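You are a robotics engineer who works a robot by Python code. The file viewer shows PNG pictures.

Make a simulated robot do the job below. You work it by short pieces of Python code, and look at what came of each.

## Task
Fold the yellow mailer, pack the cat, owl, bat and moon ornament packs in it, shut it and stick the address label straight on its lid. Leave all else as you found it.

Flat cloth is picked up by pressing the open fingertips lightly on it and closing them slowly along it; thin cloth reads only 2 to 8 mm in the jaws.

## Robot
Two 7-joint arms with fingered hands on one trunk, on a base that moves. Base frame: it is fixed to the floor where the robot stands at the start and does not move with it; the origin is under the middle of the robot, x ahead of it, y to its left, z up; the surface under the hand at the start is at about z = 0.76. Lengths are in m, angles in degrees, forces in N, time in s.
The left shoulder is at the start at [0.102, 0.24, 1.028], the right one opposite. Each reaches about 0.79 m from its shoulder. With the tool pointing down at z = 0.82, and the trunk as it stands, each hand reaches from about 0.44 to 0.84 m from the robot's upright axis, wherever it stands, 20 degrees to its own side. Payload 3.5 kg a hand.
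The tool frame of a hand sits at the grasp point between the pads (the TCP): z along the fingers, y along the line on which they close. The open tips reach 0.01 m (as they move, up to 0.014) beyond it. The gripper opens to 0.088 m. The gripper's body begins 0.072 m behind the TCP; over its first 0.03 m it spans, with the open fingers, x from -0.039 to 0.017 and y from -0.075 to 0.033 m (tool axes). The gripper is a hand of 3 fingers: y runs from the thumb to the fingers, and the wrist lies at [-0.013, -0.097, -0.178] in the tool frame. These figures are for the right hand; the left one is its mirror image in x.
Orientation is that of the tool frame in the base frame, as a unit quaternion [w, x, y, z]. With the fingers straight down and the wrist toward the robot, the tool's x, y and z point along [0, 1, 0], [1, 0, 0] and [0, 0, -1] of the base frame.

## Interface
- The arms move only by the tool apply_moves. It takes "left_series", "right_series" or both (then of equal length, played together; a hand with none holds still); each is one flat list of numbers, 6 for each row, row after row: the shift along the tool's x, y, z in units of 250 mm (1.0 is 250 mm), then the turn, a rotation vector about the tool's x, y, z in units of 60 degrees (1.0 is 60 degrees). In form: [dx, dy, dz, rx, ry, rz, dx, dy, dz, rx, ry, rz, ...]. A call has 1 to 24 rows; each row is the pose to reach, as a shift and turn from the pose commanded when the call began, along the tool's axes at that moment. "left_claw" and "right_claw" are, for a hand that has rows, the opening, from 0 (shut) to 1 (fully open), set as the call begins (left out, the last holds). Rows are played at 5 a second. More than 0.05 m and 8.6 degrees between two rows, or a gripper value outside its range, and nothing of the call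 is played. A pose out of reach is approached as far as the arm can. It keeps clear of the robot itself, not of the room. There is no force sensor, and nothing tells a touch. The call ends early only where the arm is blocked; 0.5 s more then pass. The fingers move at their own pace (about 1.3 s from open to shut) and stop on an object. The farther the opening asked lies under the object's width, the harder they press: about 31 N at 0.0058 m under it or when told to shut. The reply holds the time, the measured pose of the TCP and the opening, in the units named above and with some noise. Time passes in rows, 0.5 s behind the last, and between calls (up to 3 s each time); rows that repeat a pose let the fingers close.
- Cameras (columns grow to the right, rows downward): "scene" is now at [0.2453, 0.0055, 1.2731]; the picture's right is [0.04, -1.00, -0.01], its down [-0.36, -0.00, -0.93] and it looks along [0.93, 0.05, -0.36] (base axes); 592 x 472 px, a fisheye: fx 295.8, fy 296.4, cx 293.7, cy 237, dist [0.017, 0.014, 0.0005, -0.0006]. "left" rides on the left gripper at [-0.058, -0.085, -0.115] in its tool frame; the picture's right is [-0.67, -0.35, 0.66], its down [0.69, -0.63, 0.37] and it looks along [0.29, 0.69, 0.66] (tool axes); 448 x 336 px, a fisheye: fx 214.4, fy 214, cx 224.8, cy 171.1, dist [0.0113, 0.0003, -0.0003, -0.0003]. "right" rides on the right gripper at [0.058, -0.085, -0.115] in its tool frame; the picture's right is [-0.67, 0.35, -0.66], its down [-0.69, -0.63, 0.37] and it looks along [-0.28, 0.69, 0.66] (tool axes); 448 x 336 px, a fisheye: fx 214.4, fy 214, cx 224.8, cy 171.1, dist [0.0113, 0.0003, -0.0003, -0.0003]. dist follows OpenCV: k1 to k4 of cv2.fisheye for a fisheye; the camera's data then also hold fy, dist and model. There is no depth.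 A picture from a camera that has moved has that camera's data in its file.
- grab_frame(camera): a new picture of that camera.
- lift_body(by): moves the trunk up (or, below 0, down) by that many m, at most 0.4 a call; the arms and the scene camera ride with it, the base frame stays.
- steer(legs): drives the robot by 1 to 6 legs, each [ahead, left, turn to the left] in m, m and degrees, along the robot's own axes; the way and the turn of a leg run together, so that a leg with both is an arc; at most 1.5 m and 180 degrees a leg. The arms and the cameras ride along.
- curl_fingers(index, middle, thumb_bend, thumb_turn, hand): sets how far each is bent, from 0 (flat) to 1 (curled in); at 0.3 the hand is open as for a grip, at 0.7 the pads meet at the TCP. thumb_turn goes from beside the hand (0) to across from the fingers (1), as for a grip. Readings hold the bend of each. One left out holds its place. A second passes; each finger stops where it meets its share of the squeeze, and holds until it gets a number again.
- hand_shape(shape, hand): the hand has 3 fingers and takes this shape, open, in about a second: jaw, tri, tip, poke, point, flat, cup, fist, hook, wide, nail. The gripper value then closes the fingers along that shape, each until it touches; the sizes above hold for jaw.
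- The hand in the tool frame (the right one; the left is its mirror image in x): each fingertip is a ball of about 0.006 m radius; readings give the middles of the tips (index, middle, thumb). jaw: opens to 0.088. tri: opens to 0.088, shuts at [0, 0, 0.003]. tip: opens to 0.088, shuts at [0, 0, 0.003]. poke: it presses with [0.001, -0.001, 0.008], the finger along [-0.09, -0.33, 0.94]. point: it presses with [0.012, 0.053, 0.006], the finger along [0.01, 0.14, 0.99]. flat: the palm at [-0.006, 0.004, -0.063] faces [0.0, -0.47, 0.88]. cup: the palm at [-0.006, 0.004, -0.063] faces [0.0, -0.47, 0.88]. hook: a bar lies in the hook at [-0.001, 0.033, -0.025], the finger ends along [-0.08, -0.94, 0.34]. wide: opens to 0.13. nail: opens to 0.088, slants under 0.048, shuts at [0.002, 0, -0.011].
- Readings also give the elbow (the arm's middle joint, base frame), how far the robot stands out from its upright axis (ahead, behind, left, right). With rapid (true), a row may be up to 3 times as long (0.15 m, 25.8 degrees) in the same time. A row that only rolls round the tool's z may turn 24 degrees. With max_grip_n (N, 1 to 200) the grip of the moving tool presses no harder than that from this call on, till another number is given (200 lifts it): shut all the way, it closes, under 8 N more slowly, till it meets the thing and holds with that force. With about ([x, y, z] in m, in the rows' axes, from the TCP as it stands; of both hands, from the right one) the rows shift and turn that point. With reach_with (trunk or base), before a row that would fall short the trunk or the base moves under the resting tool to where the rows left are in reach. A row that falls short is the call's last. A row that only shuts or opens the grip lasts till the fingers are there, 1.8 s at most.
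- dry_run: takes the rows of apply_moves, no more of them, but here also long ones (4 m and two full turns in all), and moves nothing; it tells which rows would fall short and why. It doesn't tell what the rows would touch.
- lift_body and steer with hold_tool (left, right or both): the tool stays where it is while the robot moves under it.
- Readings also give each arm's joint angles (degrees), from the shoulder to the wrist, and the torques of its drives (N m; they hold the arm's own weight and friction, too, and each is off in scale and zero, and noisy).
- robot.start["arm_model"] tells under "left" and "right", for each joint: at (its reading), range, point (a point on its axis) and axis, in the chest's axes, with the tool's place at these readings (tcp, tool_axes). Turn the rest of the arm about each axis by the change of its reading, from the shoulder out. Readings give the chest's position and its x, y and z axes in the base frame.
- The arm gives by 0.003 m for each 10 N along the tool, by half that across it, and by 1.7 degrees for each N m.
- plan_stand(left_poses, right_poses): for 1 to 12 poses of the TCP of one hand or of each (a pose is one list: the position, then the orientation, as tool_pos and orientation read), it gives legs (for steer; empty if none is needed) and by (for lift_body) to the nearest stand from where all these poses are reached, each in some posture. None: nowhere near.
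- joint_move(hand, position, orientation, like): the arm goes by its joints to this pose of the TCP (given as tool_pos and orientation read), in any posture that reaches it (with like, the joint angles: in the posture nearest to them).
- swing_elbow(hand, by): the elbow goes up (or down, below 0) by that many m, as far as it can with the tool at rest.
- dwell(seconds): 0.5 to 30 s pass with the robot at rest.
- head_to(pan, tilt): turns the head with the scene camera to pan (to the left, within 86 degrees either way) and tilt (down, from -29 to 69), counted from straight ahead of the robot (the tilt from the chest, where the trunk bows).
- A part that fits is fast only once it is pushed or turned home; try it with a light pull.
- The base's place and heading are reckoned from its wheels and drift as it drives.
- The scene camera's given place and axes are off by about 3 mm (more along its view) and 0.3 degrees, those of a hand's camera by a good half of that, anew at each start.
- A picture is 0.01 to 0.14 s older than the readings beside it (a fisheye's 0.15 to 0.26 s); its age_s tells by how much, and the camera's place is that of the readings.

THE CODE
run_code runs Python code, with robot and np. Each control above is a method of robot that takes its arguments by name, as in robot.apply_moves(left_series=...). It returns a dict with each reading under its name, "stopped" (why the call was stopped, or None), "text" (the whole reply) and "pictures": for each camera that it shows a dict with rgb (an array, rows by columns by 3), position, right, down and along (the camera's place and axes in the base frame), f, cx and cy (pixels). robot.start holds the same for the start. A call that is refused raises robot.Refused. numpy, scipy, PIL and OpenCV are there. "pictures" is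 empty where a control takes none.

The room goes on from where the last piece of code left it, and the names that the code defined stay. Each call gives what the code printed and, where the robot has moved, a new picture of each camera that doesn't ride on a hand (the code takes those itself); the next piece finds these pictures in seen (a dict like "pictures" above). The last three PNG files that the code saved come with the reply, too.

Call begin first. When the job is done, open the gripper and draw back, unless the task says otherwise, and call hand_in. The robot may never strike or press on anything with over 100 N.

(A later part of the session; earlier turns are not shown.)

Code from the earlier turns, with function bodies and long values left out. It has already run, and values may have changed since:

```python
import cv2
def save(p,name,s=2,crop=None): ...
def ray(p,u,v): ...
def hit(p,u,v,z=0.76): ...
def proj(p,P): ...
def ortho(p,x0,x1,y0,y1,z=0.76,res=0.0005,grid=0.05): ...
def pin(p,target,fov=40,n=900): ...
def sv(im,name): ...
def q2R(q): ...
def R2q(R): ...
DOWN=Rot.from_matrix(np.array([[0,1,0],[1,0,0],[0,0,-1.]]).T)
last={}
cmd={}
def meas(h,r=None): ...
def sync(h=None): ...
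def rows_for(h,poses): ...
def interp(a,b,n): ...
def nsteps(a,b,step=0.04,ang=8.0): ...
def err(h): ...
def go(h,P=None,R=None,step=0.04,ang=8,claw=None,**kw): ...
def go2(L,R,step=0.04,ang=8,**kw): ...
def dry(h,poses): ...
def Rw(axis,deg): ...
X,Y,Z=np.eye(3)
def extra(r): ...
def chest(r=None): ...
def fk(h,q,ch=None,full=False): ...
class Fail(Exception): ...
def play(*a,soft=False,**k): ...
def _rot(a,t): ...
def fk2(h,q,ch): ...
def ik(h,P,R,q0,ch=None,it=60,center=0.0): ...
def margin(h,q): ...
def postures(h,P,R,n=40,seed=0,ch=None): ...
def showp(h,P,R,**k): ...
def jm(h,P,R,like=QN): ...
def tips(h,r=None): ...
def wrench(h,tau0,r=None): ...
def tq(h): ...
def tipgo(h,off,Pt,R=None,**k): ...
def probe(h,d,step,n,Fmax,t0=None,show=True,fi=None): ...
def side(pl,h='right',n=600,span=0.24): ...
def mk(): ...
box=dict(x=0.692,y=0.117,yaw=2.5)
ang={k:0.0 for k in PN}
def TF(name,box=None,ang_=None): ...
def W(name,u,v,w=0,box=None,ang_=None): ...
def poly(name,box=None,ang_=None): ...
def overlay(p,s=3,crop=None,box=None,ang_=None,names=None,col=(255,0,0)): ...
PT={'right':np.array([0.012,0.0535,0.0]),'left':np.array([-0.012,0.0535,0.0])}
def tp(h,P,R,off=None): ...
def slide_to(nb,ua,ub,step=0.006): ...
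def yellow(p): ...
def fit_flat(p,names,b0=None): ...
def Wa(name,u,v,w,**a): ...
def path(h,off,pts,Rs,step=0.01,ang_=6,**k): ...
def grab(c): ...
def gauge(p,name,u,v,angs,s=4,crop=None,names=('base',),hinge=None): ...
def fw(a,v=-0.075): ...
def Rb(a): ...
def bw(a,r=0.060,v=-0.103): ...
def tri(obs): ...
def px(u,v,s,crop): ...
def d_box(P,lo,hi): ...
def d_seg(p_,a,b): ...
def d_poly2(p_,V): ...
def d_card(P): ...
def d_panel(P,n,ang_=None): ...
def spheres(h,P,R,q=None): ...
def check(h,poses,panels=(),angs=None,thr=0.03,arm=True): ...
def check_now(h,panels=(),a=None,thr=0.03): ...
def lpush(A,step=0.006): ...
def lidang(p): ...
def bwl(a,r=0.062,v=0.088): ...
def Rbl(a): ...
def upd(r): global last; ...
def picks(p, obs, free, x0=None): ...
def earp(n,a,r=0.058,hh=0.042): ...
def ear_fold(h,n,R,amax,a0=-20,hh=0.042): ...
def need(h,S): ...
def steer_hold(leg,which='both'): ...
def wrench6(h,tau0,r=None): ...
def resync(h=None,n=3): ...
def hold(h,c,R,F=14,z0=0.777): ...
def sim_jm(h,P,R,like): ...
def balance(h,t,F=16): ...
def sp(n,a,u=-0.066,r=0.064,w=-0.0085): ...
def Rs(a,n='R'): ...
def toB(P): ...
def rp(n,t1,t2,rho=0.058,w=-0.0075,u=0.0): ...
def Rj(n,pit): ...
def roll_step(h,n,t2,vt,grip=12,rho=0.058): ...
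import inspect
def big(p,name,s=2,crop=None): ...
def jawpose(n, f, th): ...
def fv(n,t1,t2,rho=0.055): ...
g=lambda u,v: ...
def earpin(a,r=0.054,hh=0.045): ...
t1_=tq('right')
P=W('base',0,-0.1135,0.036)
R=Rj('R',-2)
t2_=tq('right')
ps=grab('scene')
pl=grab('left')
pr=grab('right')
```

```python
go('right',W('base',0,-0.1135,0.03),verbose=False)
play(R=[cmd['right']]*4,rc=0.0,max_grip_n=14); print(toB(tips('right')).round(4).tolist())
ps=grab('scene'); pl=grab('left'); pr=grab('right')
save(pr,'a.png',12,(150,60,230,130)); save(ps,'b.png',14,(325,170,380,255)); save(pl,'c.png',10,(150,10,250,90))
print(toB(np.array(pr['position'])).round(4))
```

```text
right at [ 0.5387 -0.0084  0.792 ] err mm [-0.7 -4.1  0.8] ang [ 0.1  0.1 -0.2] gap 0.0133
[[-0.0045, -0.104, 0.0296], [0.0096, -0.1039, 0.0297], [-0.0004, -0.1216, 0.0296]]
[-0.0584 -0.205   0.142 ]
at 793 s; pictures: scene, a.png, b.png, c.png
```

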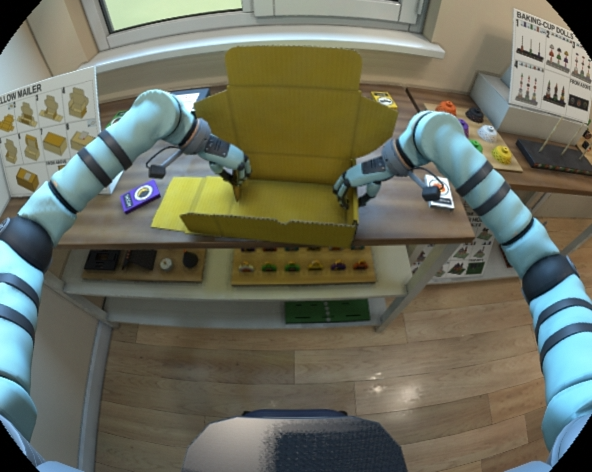

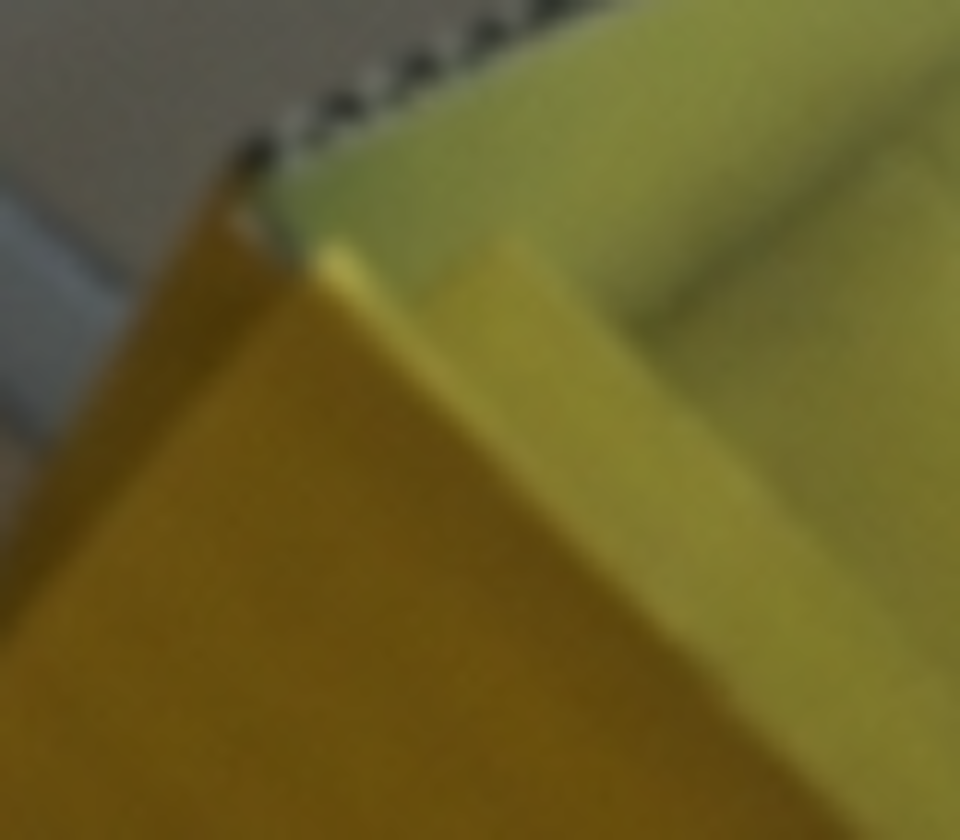

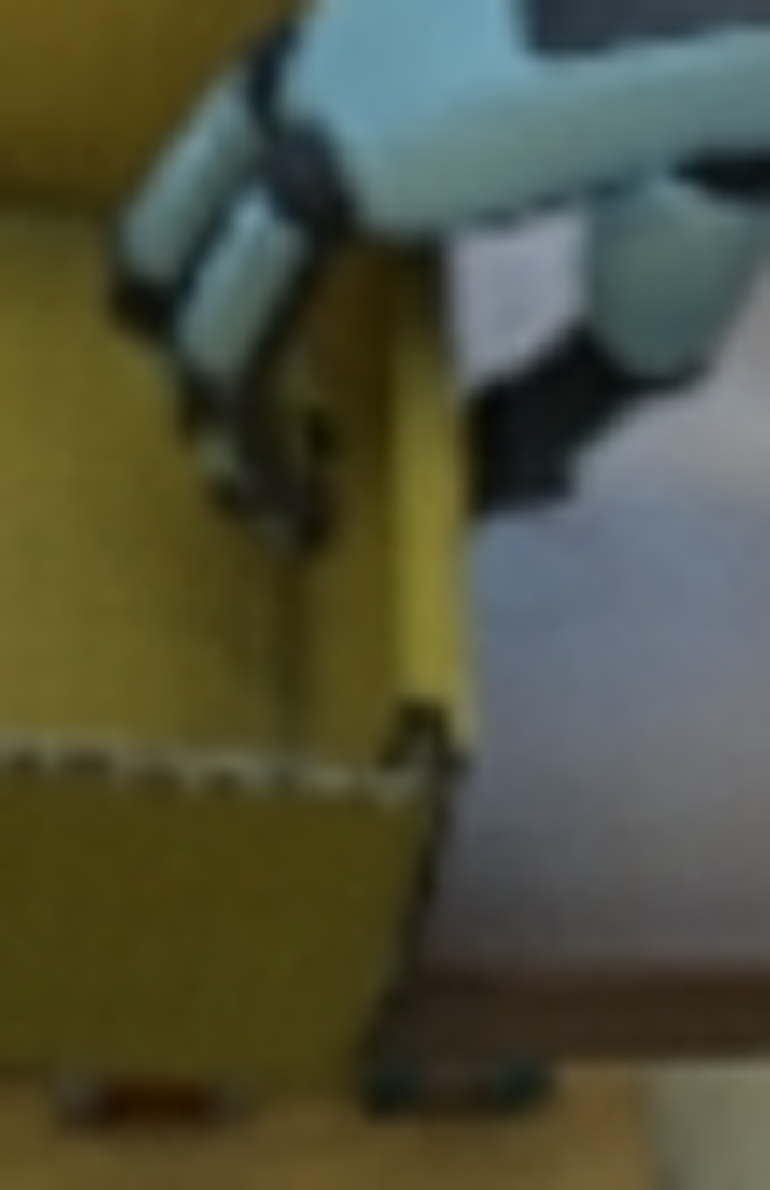

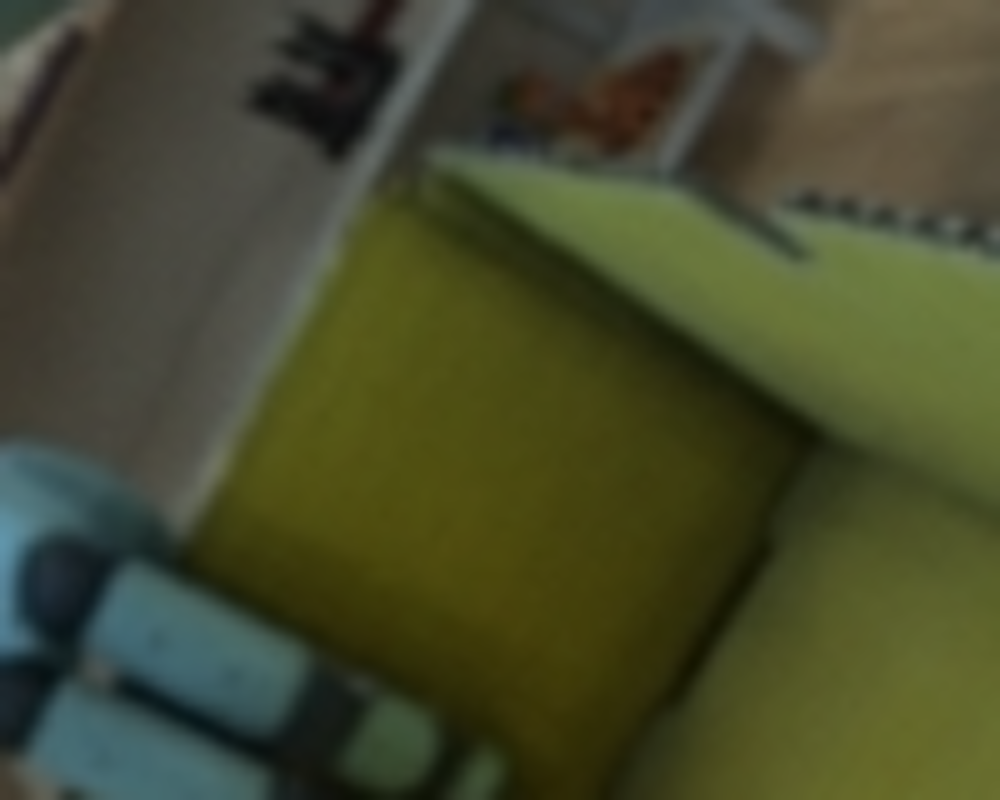

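```python
play(R=[cmd['right']]*3,rc=0.0,max_grip_n=22,verbose=False)
go('left',cmd['left'][0]+[0,0,0.002],verbose=False)
play(L=[cmd['left']]*2,lc=0.4,verbose=False)
go('left',cmd['left'][0]+Rw(Z,box['yaw']).apply([-0.012,0,0.075]),step=0.02,verbose=False)
ps=grab('scene')
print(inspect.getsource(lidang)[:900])
sv(overlay(ps,3,(130,20,450,260),names=['back','base','front','feL','lid','tuck']),'a.png')
```

```text
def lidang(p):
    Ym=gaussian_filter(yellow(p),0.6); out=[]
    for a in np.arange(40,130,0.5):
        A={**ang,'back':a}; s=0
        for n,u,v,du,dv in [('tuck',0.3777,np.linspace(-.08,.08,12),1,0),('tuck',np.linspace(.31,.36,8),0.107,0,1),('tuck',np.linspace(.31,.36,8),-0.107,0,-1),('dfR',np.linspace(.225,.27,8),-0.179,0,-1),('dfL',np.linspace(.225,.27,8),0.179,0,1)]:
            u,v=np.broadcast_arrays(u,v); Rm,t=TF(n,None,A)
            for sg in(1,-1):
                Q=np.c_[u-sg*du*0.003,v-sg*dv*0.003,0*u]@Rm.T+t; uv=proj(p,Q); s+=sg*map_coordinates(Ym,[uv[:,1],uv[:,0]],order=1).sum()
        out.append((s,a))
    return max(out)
at 797 s; pictures: scene, a.png
```

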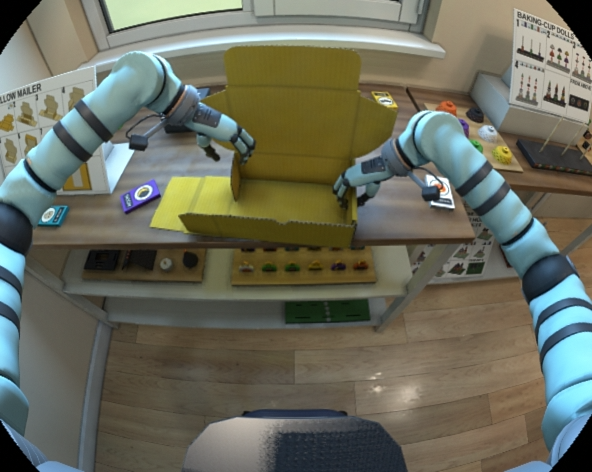

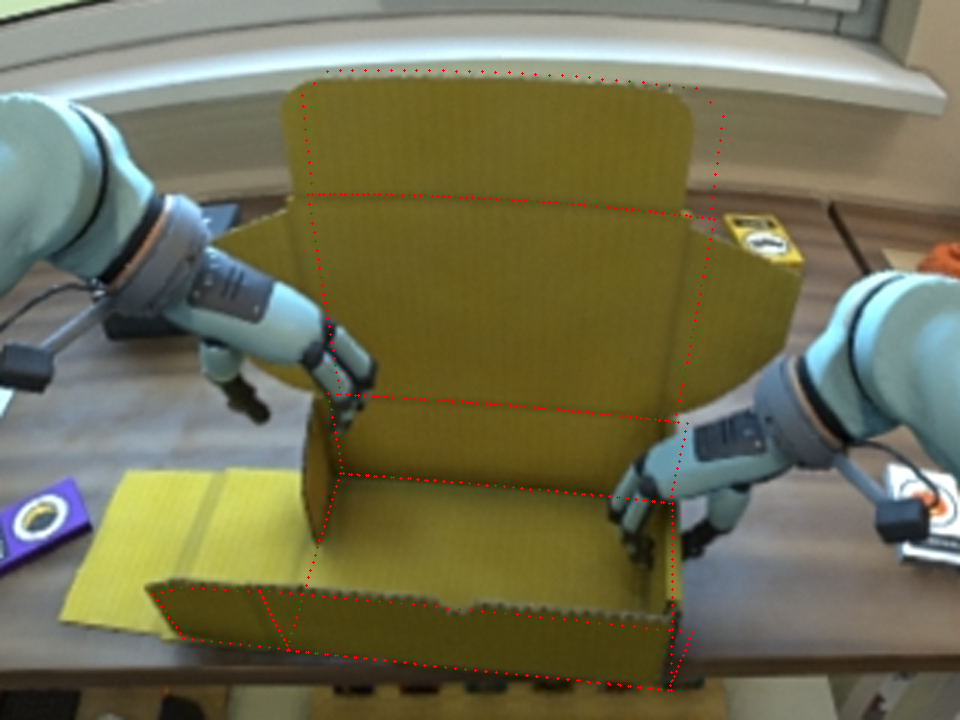

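```python
save(ps,'a.png',6,(140,150,260,255)); save(ps,'b.png',6,(290,150,410,255)); save(ps,'c.png',4,(190,30,410,170))
print(wrench('right',t2_).round(1)); err('right'); print(last['right_fingertips'])
```

```text
[-1.7  1.   0.2]
right at [ 0.5399 -0.0053  0.792 ] err mm [ 0.5 -1.   0.8] ang [ 0.2  0.1 -0.2] gap 0.0104
[[0.0048, 0.0139, 0.0018], [-0.0091, 0.0148, 0.0021], [-0.0004, -0.0022, 0.0012]]
at 797 s; pictures: a.png, b.png, c.png
```

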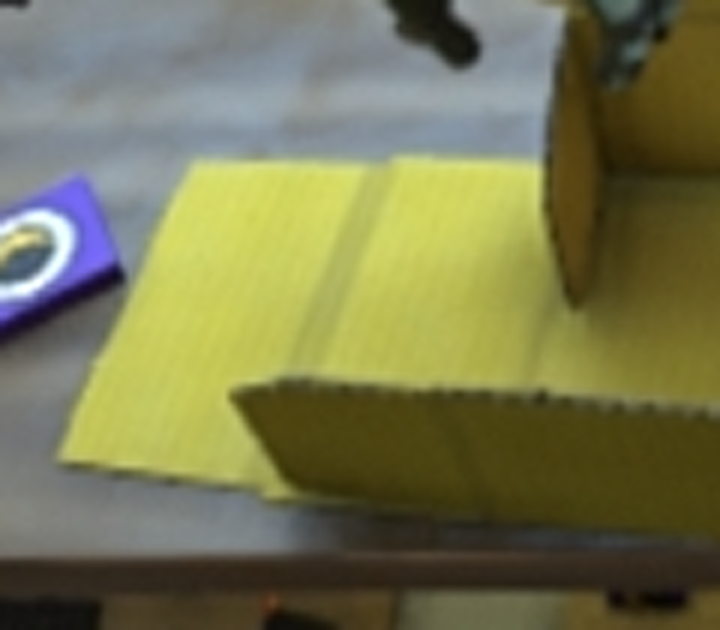

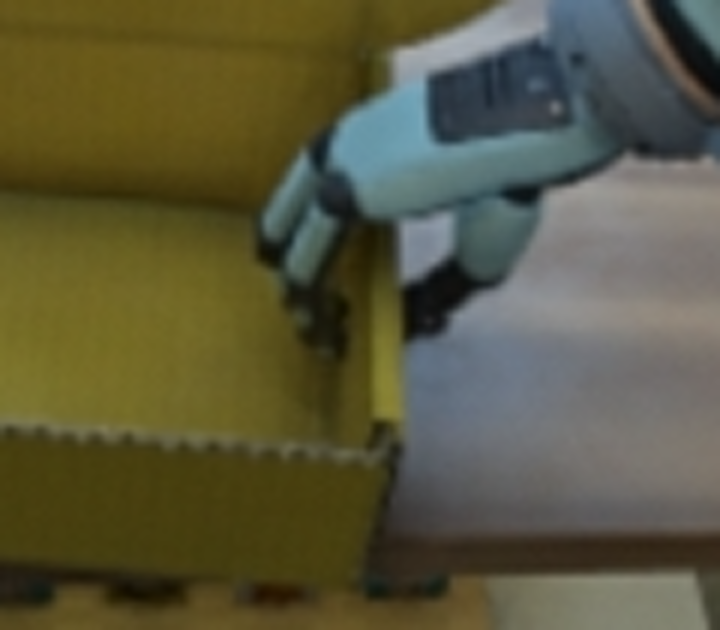

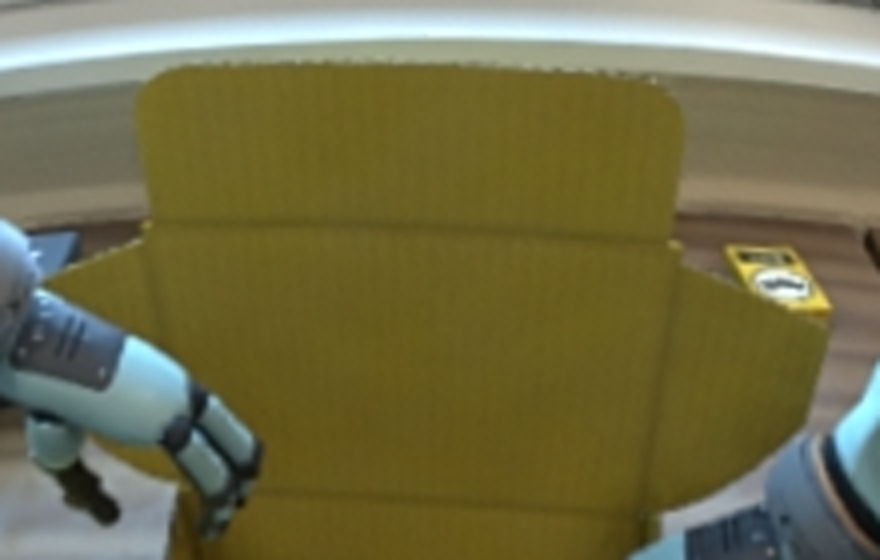

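```python
fa=lambda u,v: px(u,v,6,(140,150)); fb=lambda u,v: px(u,v,6,(290,150)); fc=lambda u,v: px(u,v,4,(190,30))
obs=[('inL',0.071,0.2825,fa(192,161)),('inL',-0.071,0.2825,fa(60,460)),('outL',0.078,0.1985,fa(390,158)),('outL',-0.078,0.1985,fa(263,498)),
('base',-0.0772,-0.1195,fb(362,580)),('front',-0.1547,-0.1178,fb(385,457)),('lid',0.3047,0.1095,fc(143,225)),('lid',0.3047,-0.1095,fc(680,243)),('dfR',0.2747,-0.179,fc(828,325)),('back',0.0772,0.1178,fa(600,172)),('back',0.1547,-0.1178,fb(385,55))]
print(picks(ps,obs,['x','y','yaw','front','back']))
print(picks(ps,obs[4:],['x','y','yaw','roll','z','front','back']))
print(picks(ps,obs[:4],['x','y','yaw']))
```

```text
({'x': 0.5578, 'y': 0.1178, 'yaw': -5.6751, 'front': 83.4442, 'back': 91.619}, np.float64(1.7))
({'x': 0.5584, 'y': 0.1167, 'yaw': -6.1796, 'roll': -0.8929, 'z': 0.7584, 'front': 84.0817, 'back': 90.9578}, np.float64(1.0))
({'x': 0.557, 'y': 0.1164, 'yaw': -5.86}, np.float64(0.9))
at 797 s; pictures: none, as the robot has not moved
```

```python
box.update(x=0.5577,y=0.1168,yaw=-5.9); ang.update(front=84,back=91,outR=90,stR=75,inR=108,feR=90,beR=90)
go('right',cmd['right'][0]+[0,0,-0.004],verbose=False); print(wrench('right',t2_).round(1))
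Rl=Rw(Z,-55)*DOWN
Pa=W('base',-0.06,0.06,0.15); Pb=W('base',-0.11,-0.05,0.12); Pc=W('base',-0.105,-0.06,0.064)
poses=[(p_-Rl.apply(PT['left']),Rl) for p_ in (Pa,Pb,Pc,W('base',-0.083,-0.06,0.064),W('base',-0.045,-0.113,0.09))]
check('left',poses,panels=['front','feL','lid','dfL']); need('left',poses)
play(L=[cmd['left']],max_grip_n=200,verbose=False)
go('left',*poses[0],step=0.03,verbose=False)
upd(robot.hand_shape(shape='point',hand='left')); upd(robot.dwell(seconds=0.5))
go('left',*poses[1],step=0.03,verbose=False); go('left',*poses[2],step=0.02)
print(last['left_fingertips'],toB(tips('left')).round(4), last['right_finger_gap'])
pl=grab('left'); save(pl,'a.png',2)
```

```text
[-0.2  0.5  5.3]
0 [ 87.  72. -56. 115. 109. -71.  30.]  []
1 [ 93.  57. -64. 125.  91. -74.  58.]  []
2 [ 86.  52. -67. 123.  81. -72.  58.]  []
3 [ 86.  51. -66. 118.  82. -70.  53.]  []
4 [ 93.  41. -66. 105.  87. -73.  52.]  []
left at [0.4258 0.1191 0.823 ] err mm [-0.4  0.5 -2.2] ang [-0.1  0.2 -0.2] gap 0.0
[[-0.0106, 0.0513, 0.0], [0.0086, -0.0055, -0.0478], [-0.0148, 0.0264, -0.023]] [[-0.106  -0.0571  0.0618]
 [-0.1283 -0.0014  0.1096]
 [-0.1254 -0.0409  0.0848]] 0.011
at 804 s; pictures: scene, a.png
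```

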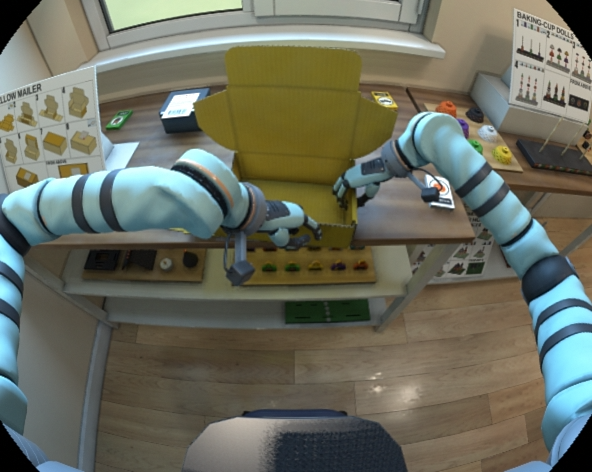

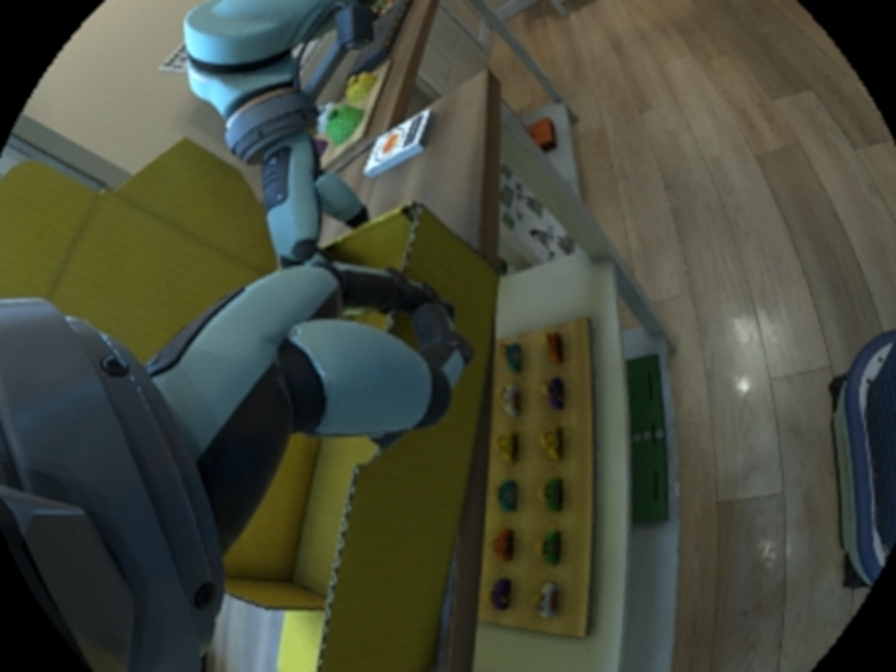

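```python
pr0=grab('right')
tl=tq('left')
for u in (-0.098,-0.093,-0.090,-0.087,-0.085,-0.083,-0.081):
    tipgo('left',PT['left'],W('base',u,-0.064,0.066),step=0.004,verbose=False); F=wrench('left',tl)
    print(u,F.round(1),toB(tips('left')[0]).round(4))
    if -F[0]>8: break
pr=grab('right'); ps=grab('scene')
sv(np.hstack([cv2.resize(p_['rgb'][50:140,140:240],None,fx=7,fy=7,interpolation=cv2.INTER_CUBIC) for p_ in (pr0,pr)]),'a.png')
```

```text
-0.098 [-0.4  0.8 -1. ] [-0.0994 -0.0611  0.0642]
-0.093 [-5.3  3.9  2.3] [-0.0969 -0.0625  0.0648]
-0.09 [-5.7  1.8  1.1] [-0.0935 -0.0618  0.0654]
-0.087 [-7.   3.1 -0.7] [-0.0909 -0.0597  0.0664]
-0.085 [-9.6  5.3  2. ] [-0.0885 -0.0622  0.0645]
at 808 s; pictures: scene, a.png
```

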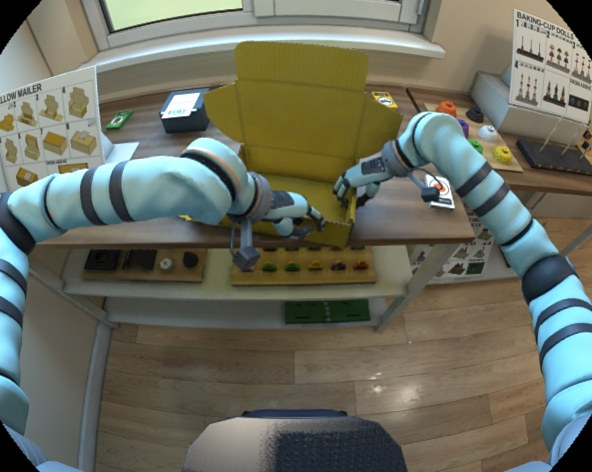

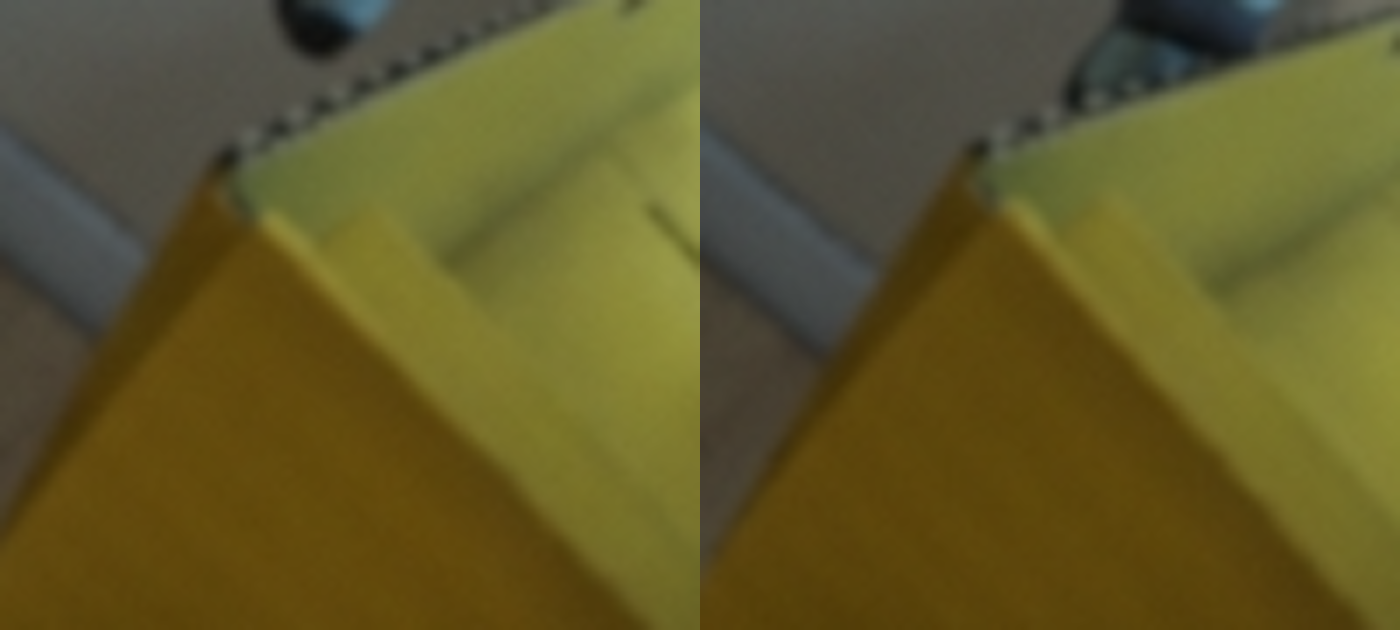

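```python
tipgo('left',PT['left'],W('base',-0.11,-0.06,0.066),step=0.006,verbose=False)
tipgo('left',PT['left'],W('base',-0.11,-0.06,0.115),step=0.02,verbose=False)
tipgo('left',PT['left'],W('base',-0.055,-0.09,0.115),step=0.02,verbose=False)
ps=grab('scene'); pl=grab('left'); pr=grab('right')
sv(overlay(ps,3,(130,20,450,260),names=['back','base','front','feL','lid','tuck','stR']),'a.png'); sv(overlay(pr,4,(70,20,330,300),names=['outR','stR','front']),'b.png'); sv(overlay(pl,3,names=['outR','stR','front','inR']),'c.png')
```

```text
at 811 s; pictures: scene, a.png, b.png, c.png
```

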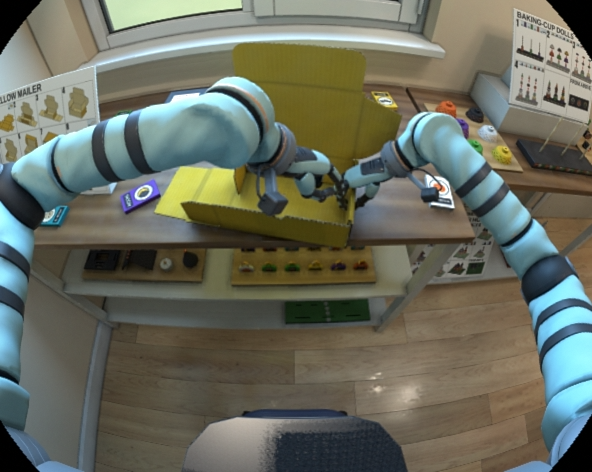

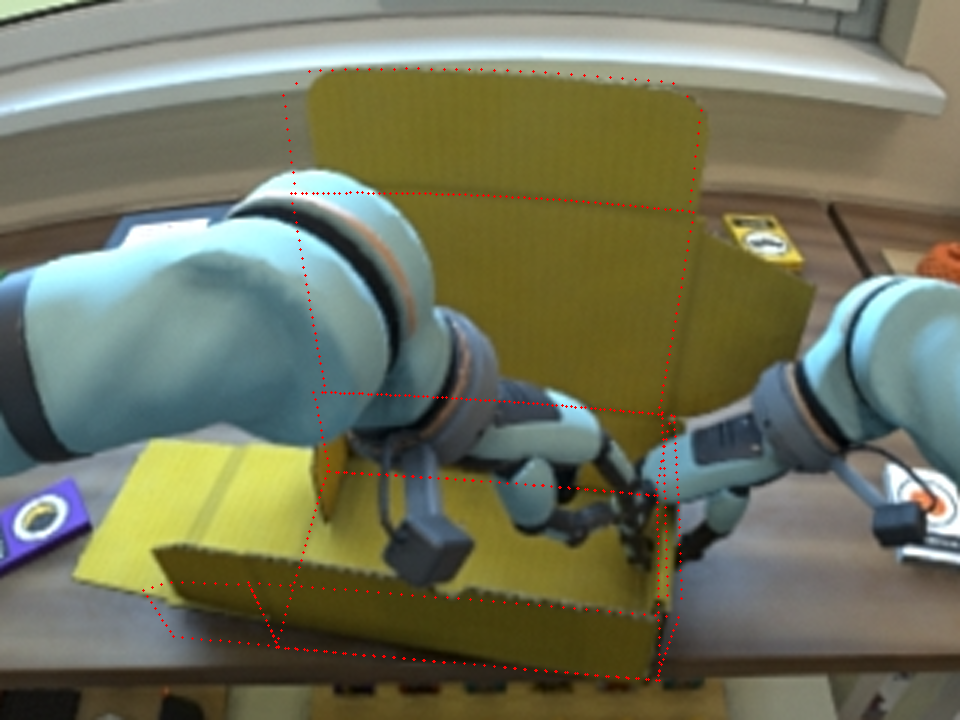

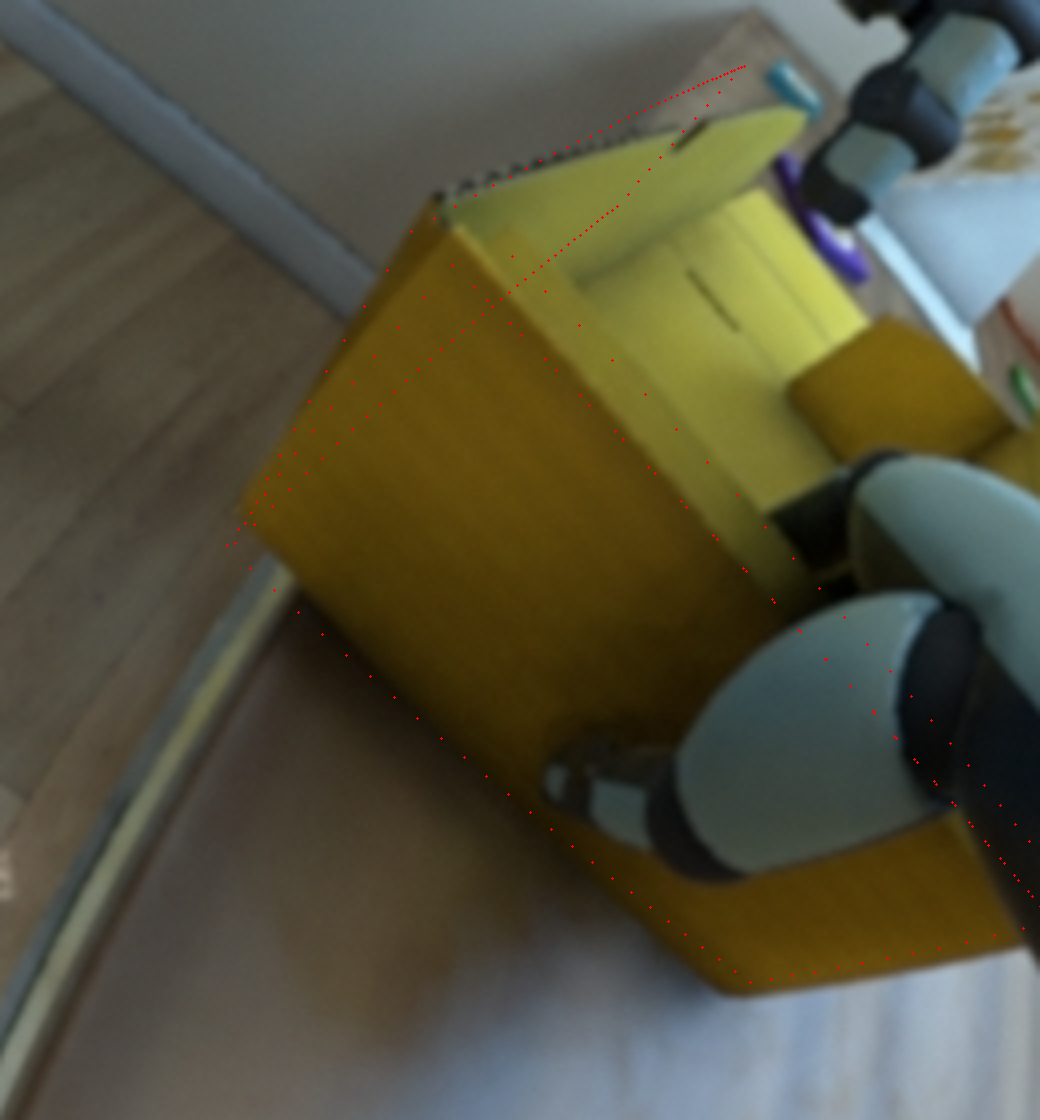

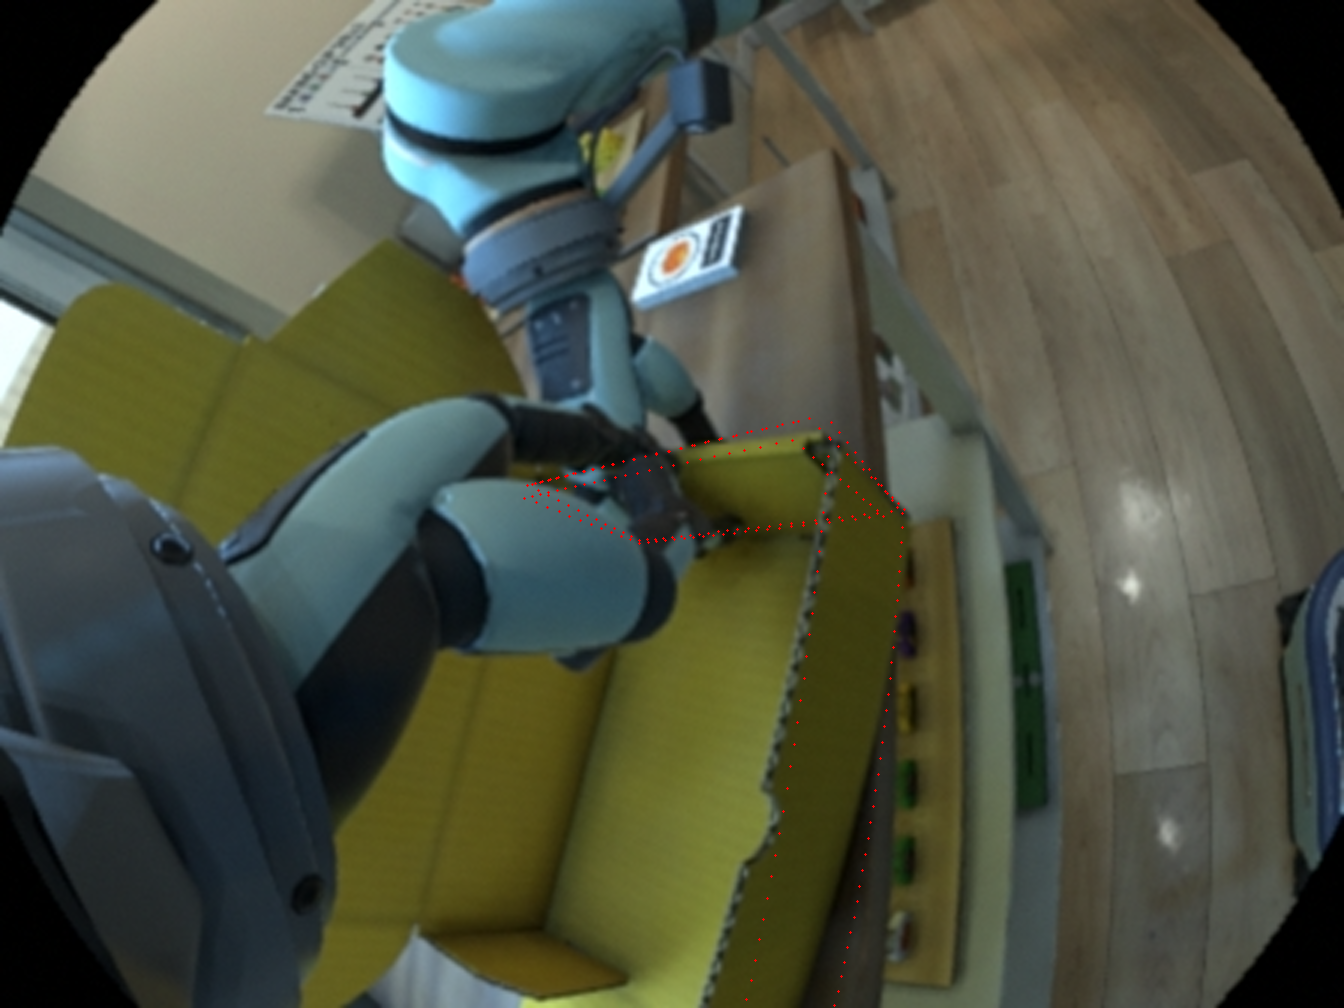

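```python
fs=lambda u,v: px(u,v,3,(130,20)); fr=lambda u,v: px(u,v,4,(70,20)); fl=lambda u,v: px(u,v,3,(0,0))
obs=[('inL',0.071,0.2825,fs(150,440),ps),('inL',-0.071,0.2825,fs(73,579),ps),('base',-0.0772,-0.1195,fs(650,680),ps),('front',-0.1547,-0.1178,fs(657,617),ps),('dfR',0.2747,-0.179,fs(813,287),ps),('lid',0.3047,-0.1095,fs(706,219),ps),
('outR',-0.078,-0.1195,fr(240,513),pr),('outR',0.078,-0.1195,fr(728,995),pr),('outR',-0.078,-0.1985,fr(455,228),pr),('front',-0.1547,-0.1178,fr(440,196),pr),
('front',-0.1547,-0.1178,fl(836,450),pl),('base',-0.0772,-0.1195,fl(903,513),pl),('back',0.1547,0.1178,fl(418,930),pl),('back',0.0772,0.1178,fl(547,930),pl),('lid',0.3047,-0.1095,fl(248,340),pl)]
r_,e_=picks(ps,obs,['x','y','z','yaw','roll','pitch','front','back','outR']); print(r_,e_)
print(toB(tips('right')).round(4),wrench('right',t2_).round(1))
```

```text
{'x': 0.566, 'y': 0.1147, 'z': 0.7601, 'yaw': -11.86, 'roll': -0.7475, 'pitch': 0.5022, 'front': 84.2287, 'back': 92.1318, 'outR': 87.1996} 3.8
[[-0.0103 -0.108   0.0264]
 [ 0.0049 -0.108   0.026 ]
 [-0.0059 -0.1243  0.0263]] [-2.4  0.5  4.2]
at 811 s; pictures: none, as the robot has not moved
```

```python
box.update(x=0.566,y=0.1147,yaw=-11.9)
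Pc,e1=tri([(pr,*fr(515,228)),(pl,*fl(805,447))]); Po,e2=tri([(pr,*fr(455,228)),(pl,*fl(825,433))])
print(toB(Pc).round(4),e1,toB(Po).round(4),e2)
off=np.array(last['left_fingertips'][0]); print(off)
tipgo('left',off,W('base',-0.046,-0.115,0.10),step=0.01,verbose=False)
pl=grab('left'); pr0=grab('right'); save(pr0,'a.png',7,(140,40,280,160)); save(pl,'b.png',6,(180,110,310,200)); print(toB(tips('left')).round(4))
```

```text
[-0.0748 -0.1146  0.0817] [array([-2.3, -0.7]), array([-1.3,  0.3])] [-0.0793 -0.1207  0.0785] [array([-2.1, -0.6]), array([-1.1,  0.4])]
[-0.012   0.0537 -0.0005]
[[-0.0454 -0.1139  0.1005]
 [-0.0743 -0.0582  0.1478]
 [-0.0672 -0.0971  0.123 ]]
at 812 s; pictures: scene, a.png, b.png
```

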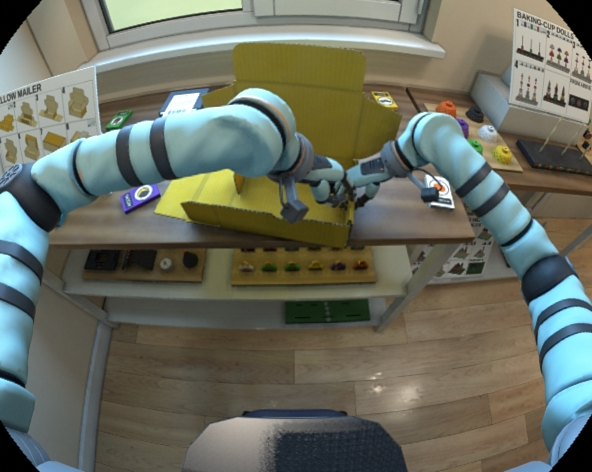

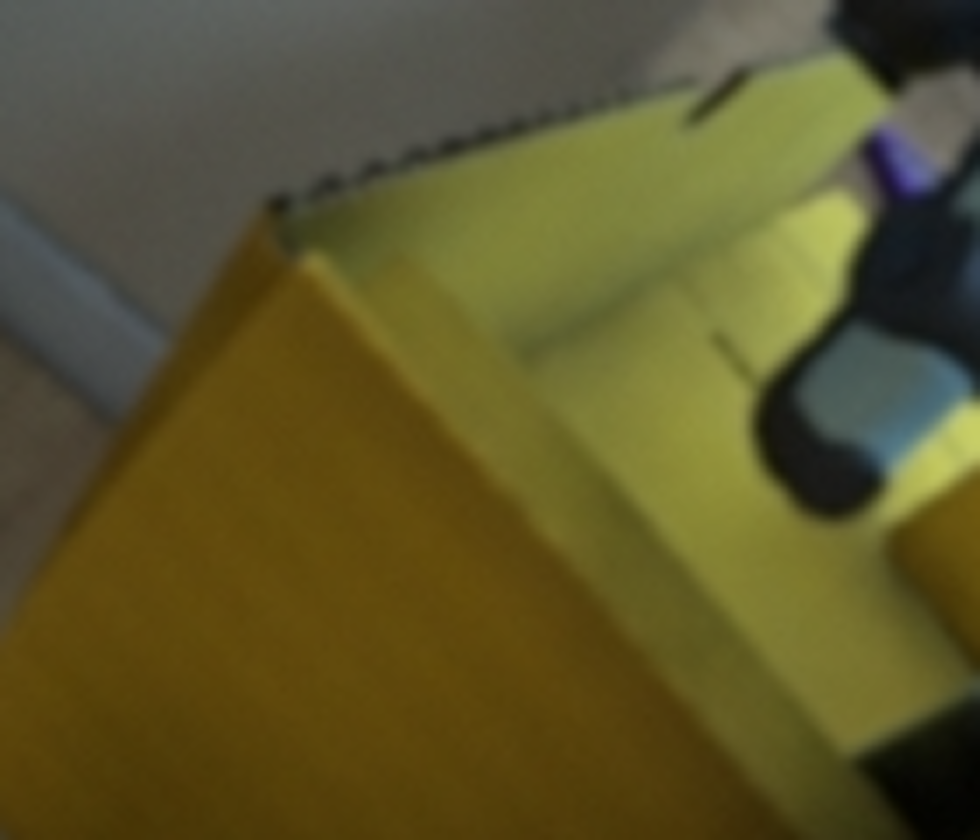

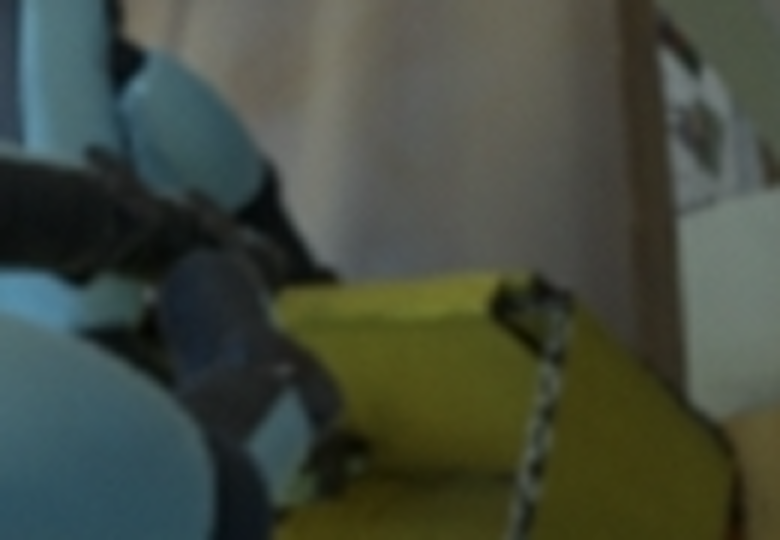

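```python
tipgo('left',off,W('base',-0.046,-0.1158,0.092),step=0.005,verbose=False)
tl=tq('left'); tr=tq('right')
for i in range(12):
    go('left',cmd['left'][0]+[0,0,-0.002],verbose=False); F=wrench('left',tl)
    print(F.round(1),toB(tips('left')[0]).round(4),'R',wrench('right',tr).round(1),last['right_finger_gap'])
    if F[2]>24: break
pr=grab('right'); pl=grab('left')
sv(np.hstack([cv2.resize(p_['rgb'][50:150,150:270],None,fx=6,fy=6,interpolation=cv2.INTER_CUBIC) for p_ in (pr0,pr)]),'a.png'); save(pl,'b.png',6,(180,110,310,200))
```

```text
[0.  1.1 0.9] [-0.0456 -0.117   0.0889] R [-0.6 -0.5  0.4] 0.0112
[-0.2 -0.8  1.2] [-0.0466 -0.1144  0.0885] R [-0.9 -0.9  0.8] 0.0112
[ 0.2 -0.8  2.8] [-0.0472 -0.1155  0.0882] R [-1.4 -1.9  1.1] 0.0112
[ 0.6 -1.3  5.6] [-0.0451 -0.1144  0.0846] R [-0.8 -2.   1.4] 0.0112
[ 0.7 -0.6  8.5] [-0.0452 -0.1158  0.0857] R [-1.1 -2.3  1. ] 0.0112
[-2.2  0.3 11. ] [-0.0458 -0.117   0.0868] R [-0.4 -1.6  0.5] 0.0112
[-0.2 -3.1 11.6] [-0.0457 -0.1173  0.0839] R [-0.5 -1.4  1. ] 0.0112
[ 0.3 -4.  13.4] [-0.0453 -0.1185  0.0854] R [ 0.  -1.1  0.5] 0.0112
[-0.6 -4.5 15.2] [-0.0459 -0.1203  0.0818] R [ 0.  -1.1  0.5] 0.0112
[-0.9 -5.  20.7] [-0.0443 -0.1202  0.0824] R [ 1.1  0.1 -0. ] 0.0112
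[-0.8 -6.8 22.2] [-0.0449 -0.1198  0.0818] R [ 0.6 -0.1  0.2] 0.0112
[  0.5 -10.3  24.2] [-0.0445 -0.1195  0.0823] R [ 3.3  1.2 -0.4] 0.011
at 820 s; pictures: scene, a.png, b.png
```

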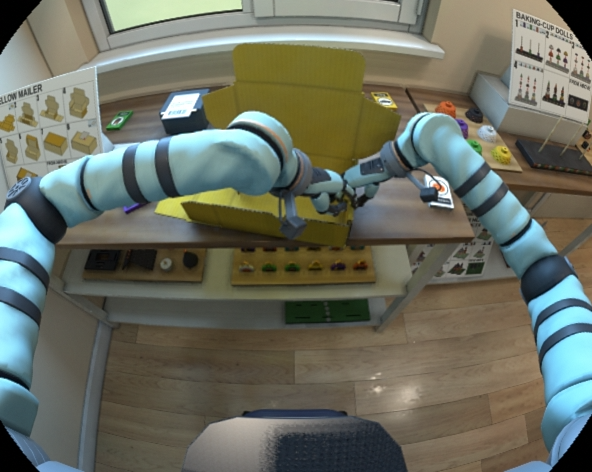

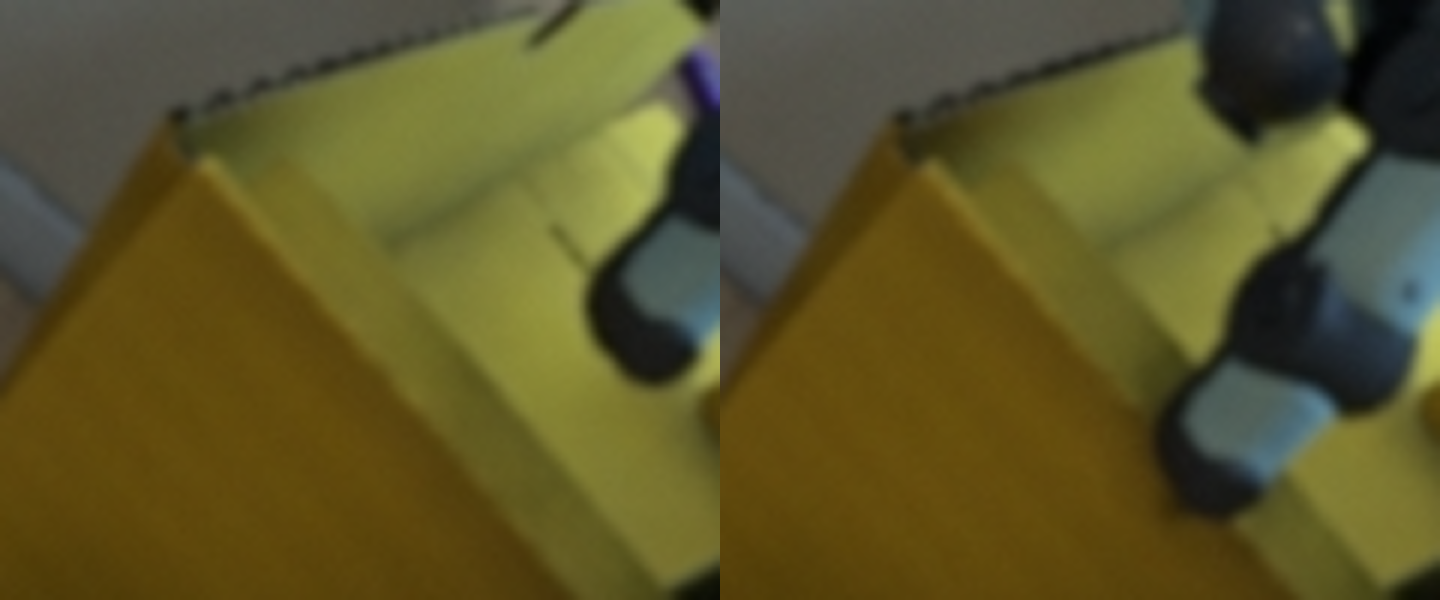

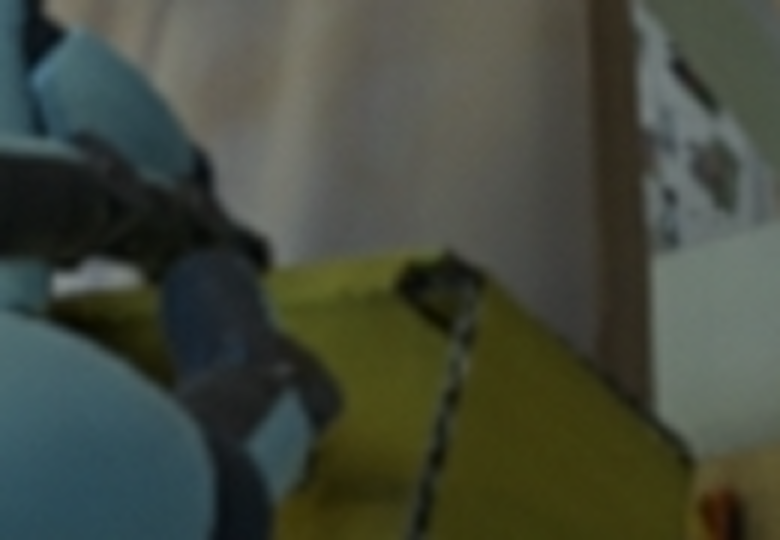

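```python
tipgo('left',off,W('base',-0.046,-0.1158,0.096),step=0.004,verbose=False)
play(R=[cmd['right']]*3,rc=0.0,max_grip_n=10,verbose=False); print(last['right_finger_gap'])
Rl2=Rw(Z,-55)*Rw(Y,6)*DOWN
tipgo('left',off,W('base',-0.046,-0.1125,0.094),Rl2,step=0.005,verbose=False)
pr0=grab('right')
tl=tq('left'); tr=tq('right')
for i in range(13):
    dv=0.0003 if i>2 else 0
    go('left',cmd['left'][0]+[0,dv,-0.002],verbose=False); F=wrench('left',tl)
    print(F.round(1),toB(tips('left')[0]).round(4),'R',wrench('right',tr).round(1),last['right_finger_gap'])
    if F[2]>24 or toB(tips('left')[0])[2]<0.078: break
pr=grab('right'); pl=grab('left')
sv(np.hstack([cv2.resize(p_['rgb'][50:150,150:270],None,fx=6,fy=6,interpolation=cv2.INTER_CUBIC) for p_ in (pr0,pr)]),'a.png'); save(pl,'b.png',6,(180,110,310,200))
```

```text
0.0119
[-1.8  2.8  1.9] [-0.0458 -0.1118  0.0904] R [-1.8 -0.9  0.6] 0.0123
[-1.9  2.8  2.6] [-0.0456 -0.1129  0.0893] R [-1.4 -0.7  0.4] 0.0124
[ 0.5 -0.5  1.3] [-0.0479 -0.1113  0.087 ] R [-1.2 -0.2  0.4] 0.0107
[-0.5  0.9  3.8] [-0.0454 -0.1115  0.0867] R [-0.9 -1.   0.6] 0.0106
[ 0.9 -0.1  7. ] [-0.0463 -0.1118  0.0865] R [-1.3 -1.8  0.8] 0.0106
[-0.7  1.8 12.1] [-0.0459 -0.1124  0.0859] R [-1.1 -3.2  0.6] 0.0106
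[-1.1  3.8 13.8] [-0.0461 -0.1127  0.0857] R [-0.8 -2.9  0.5] 0.0104
[-0.9  0.8 15.1] [-0.0478 -0.1133  0.0874] R [-0.8 -3.1  0.1] 0.0104
[-1.9  1.3 19.3] [-0.0468 -0.1123  0.0853] R [-0.5 -3.7 -0.8] 0.0103
[-2.   1.8 19.6] [-0.0466 -0.114   0.084 ] R [-0.1 -4.  -1.9] 0.0105
[-1.2  0.3 21.8] [-0.047 -0.113  0.086] R [-0.2 -3.4 -2.1] 0.0105
[-1.8  0.8 27.3] [-0.0462 -0.1133  0.0855] R [-0.3 -4.2 -2.1] 0.0104
at 831 s; pictures: scene, a.png, b.png
```

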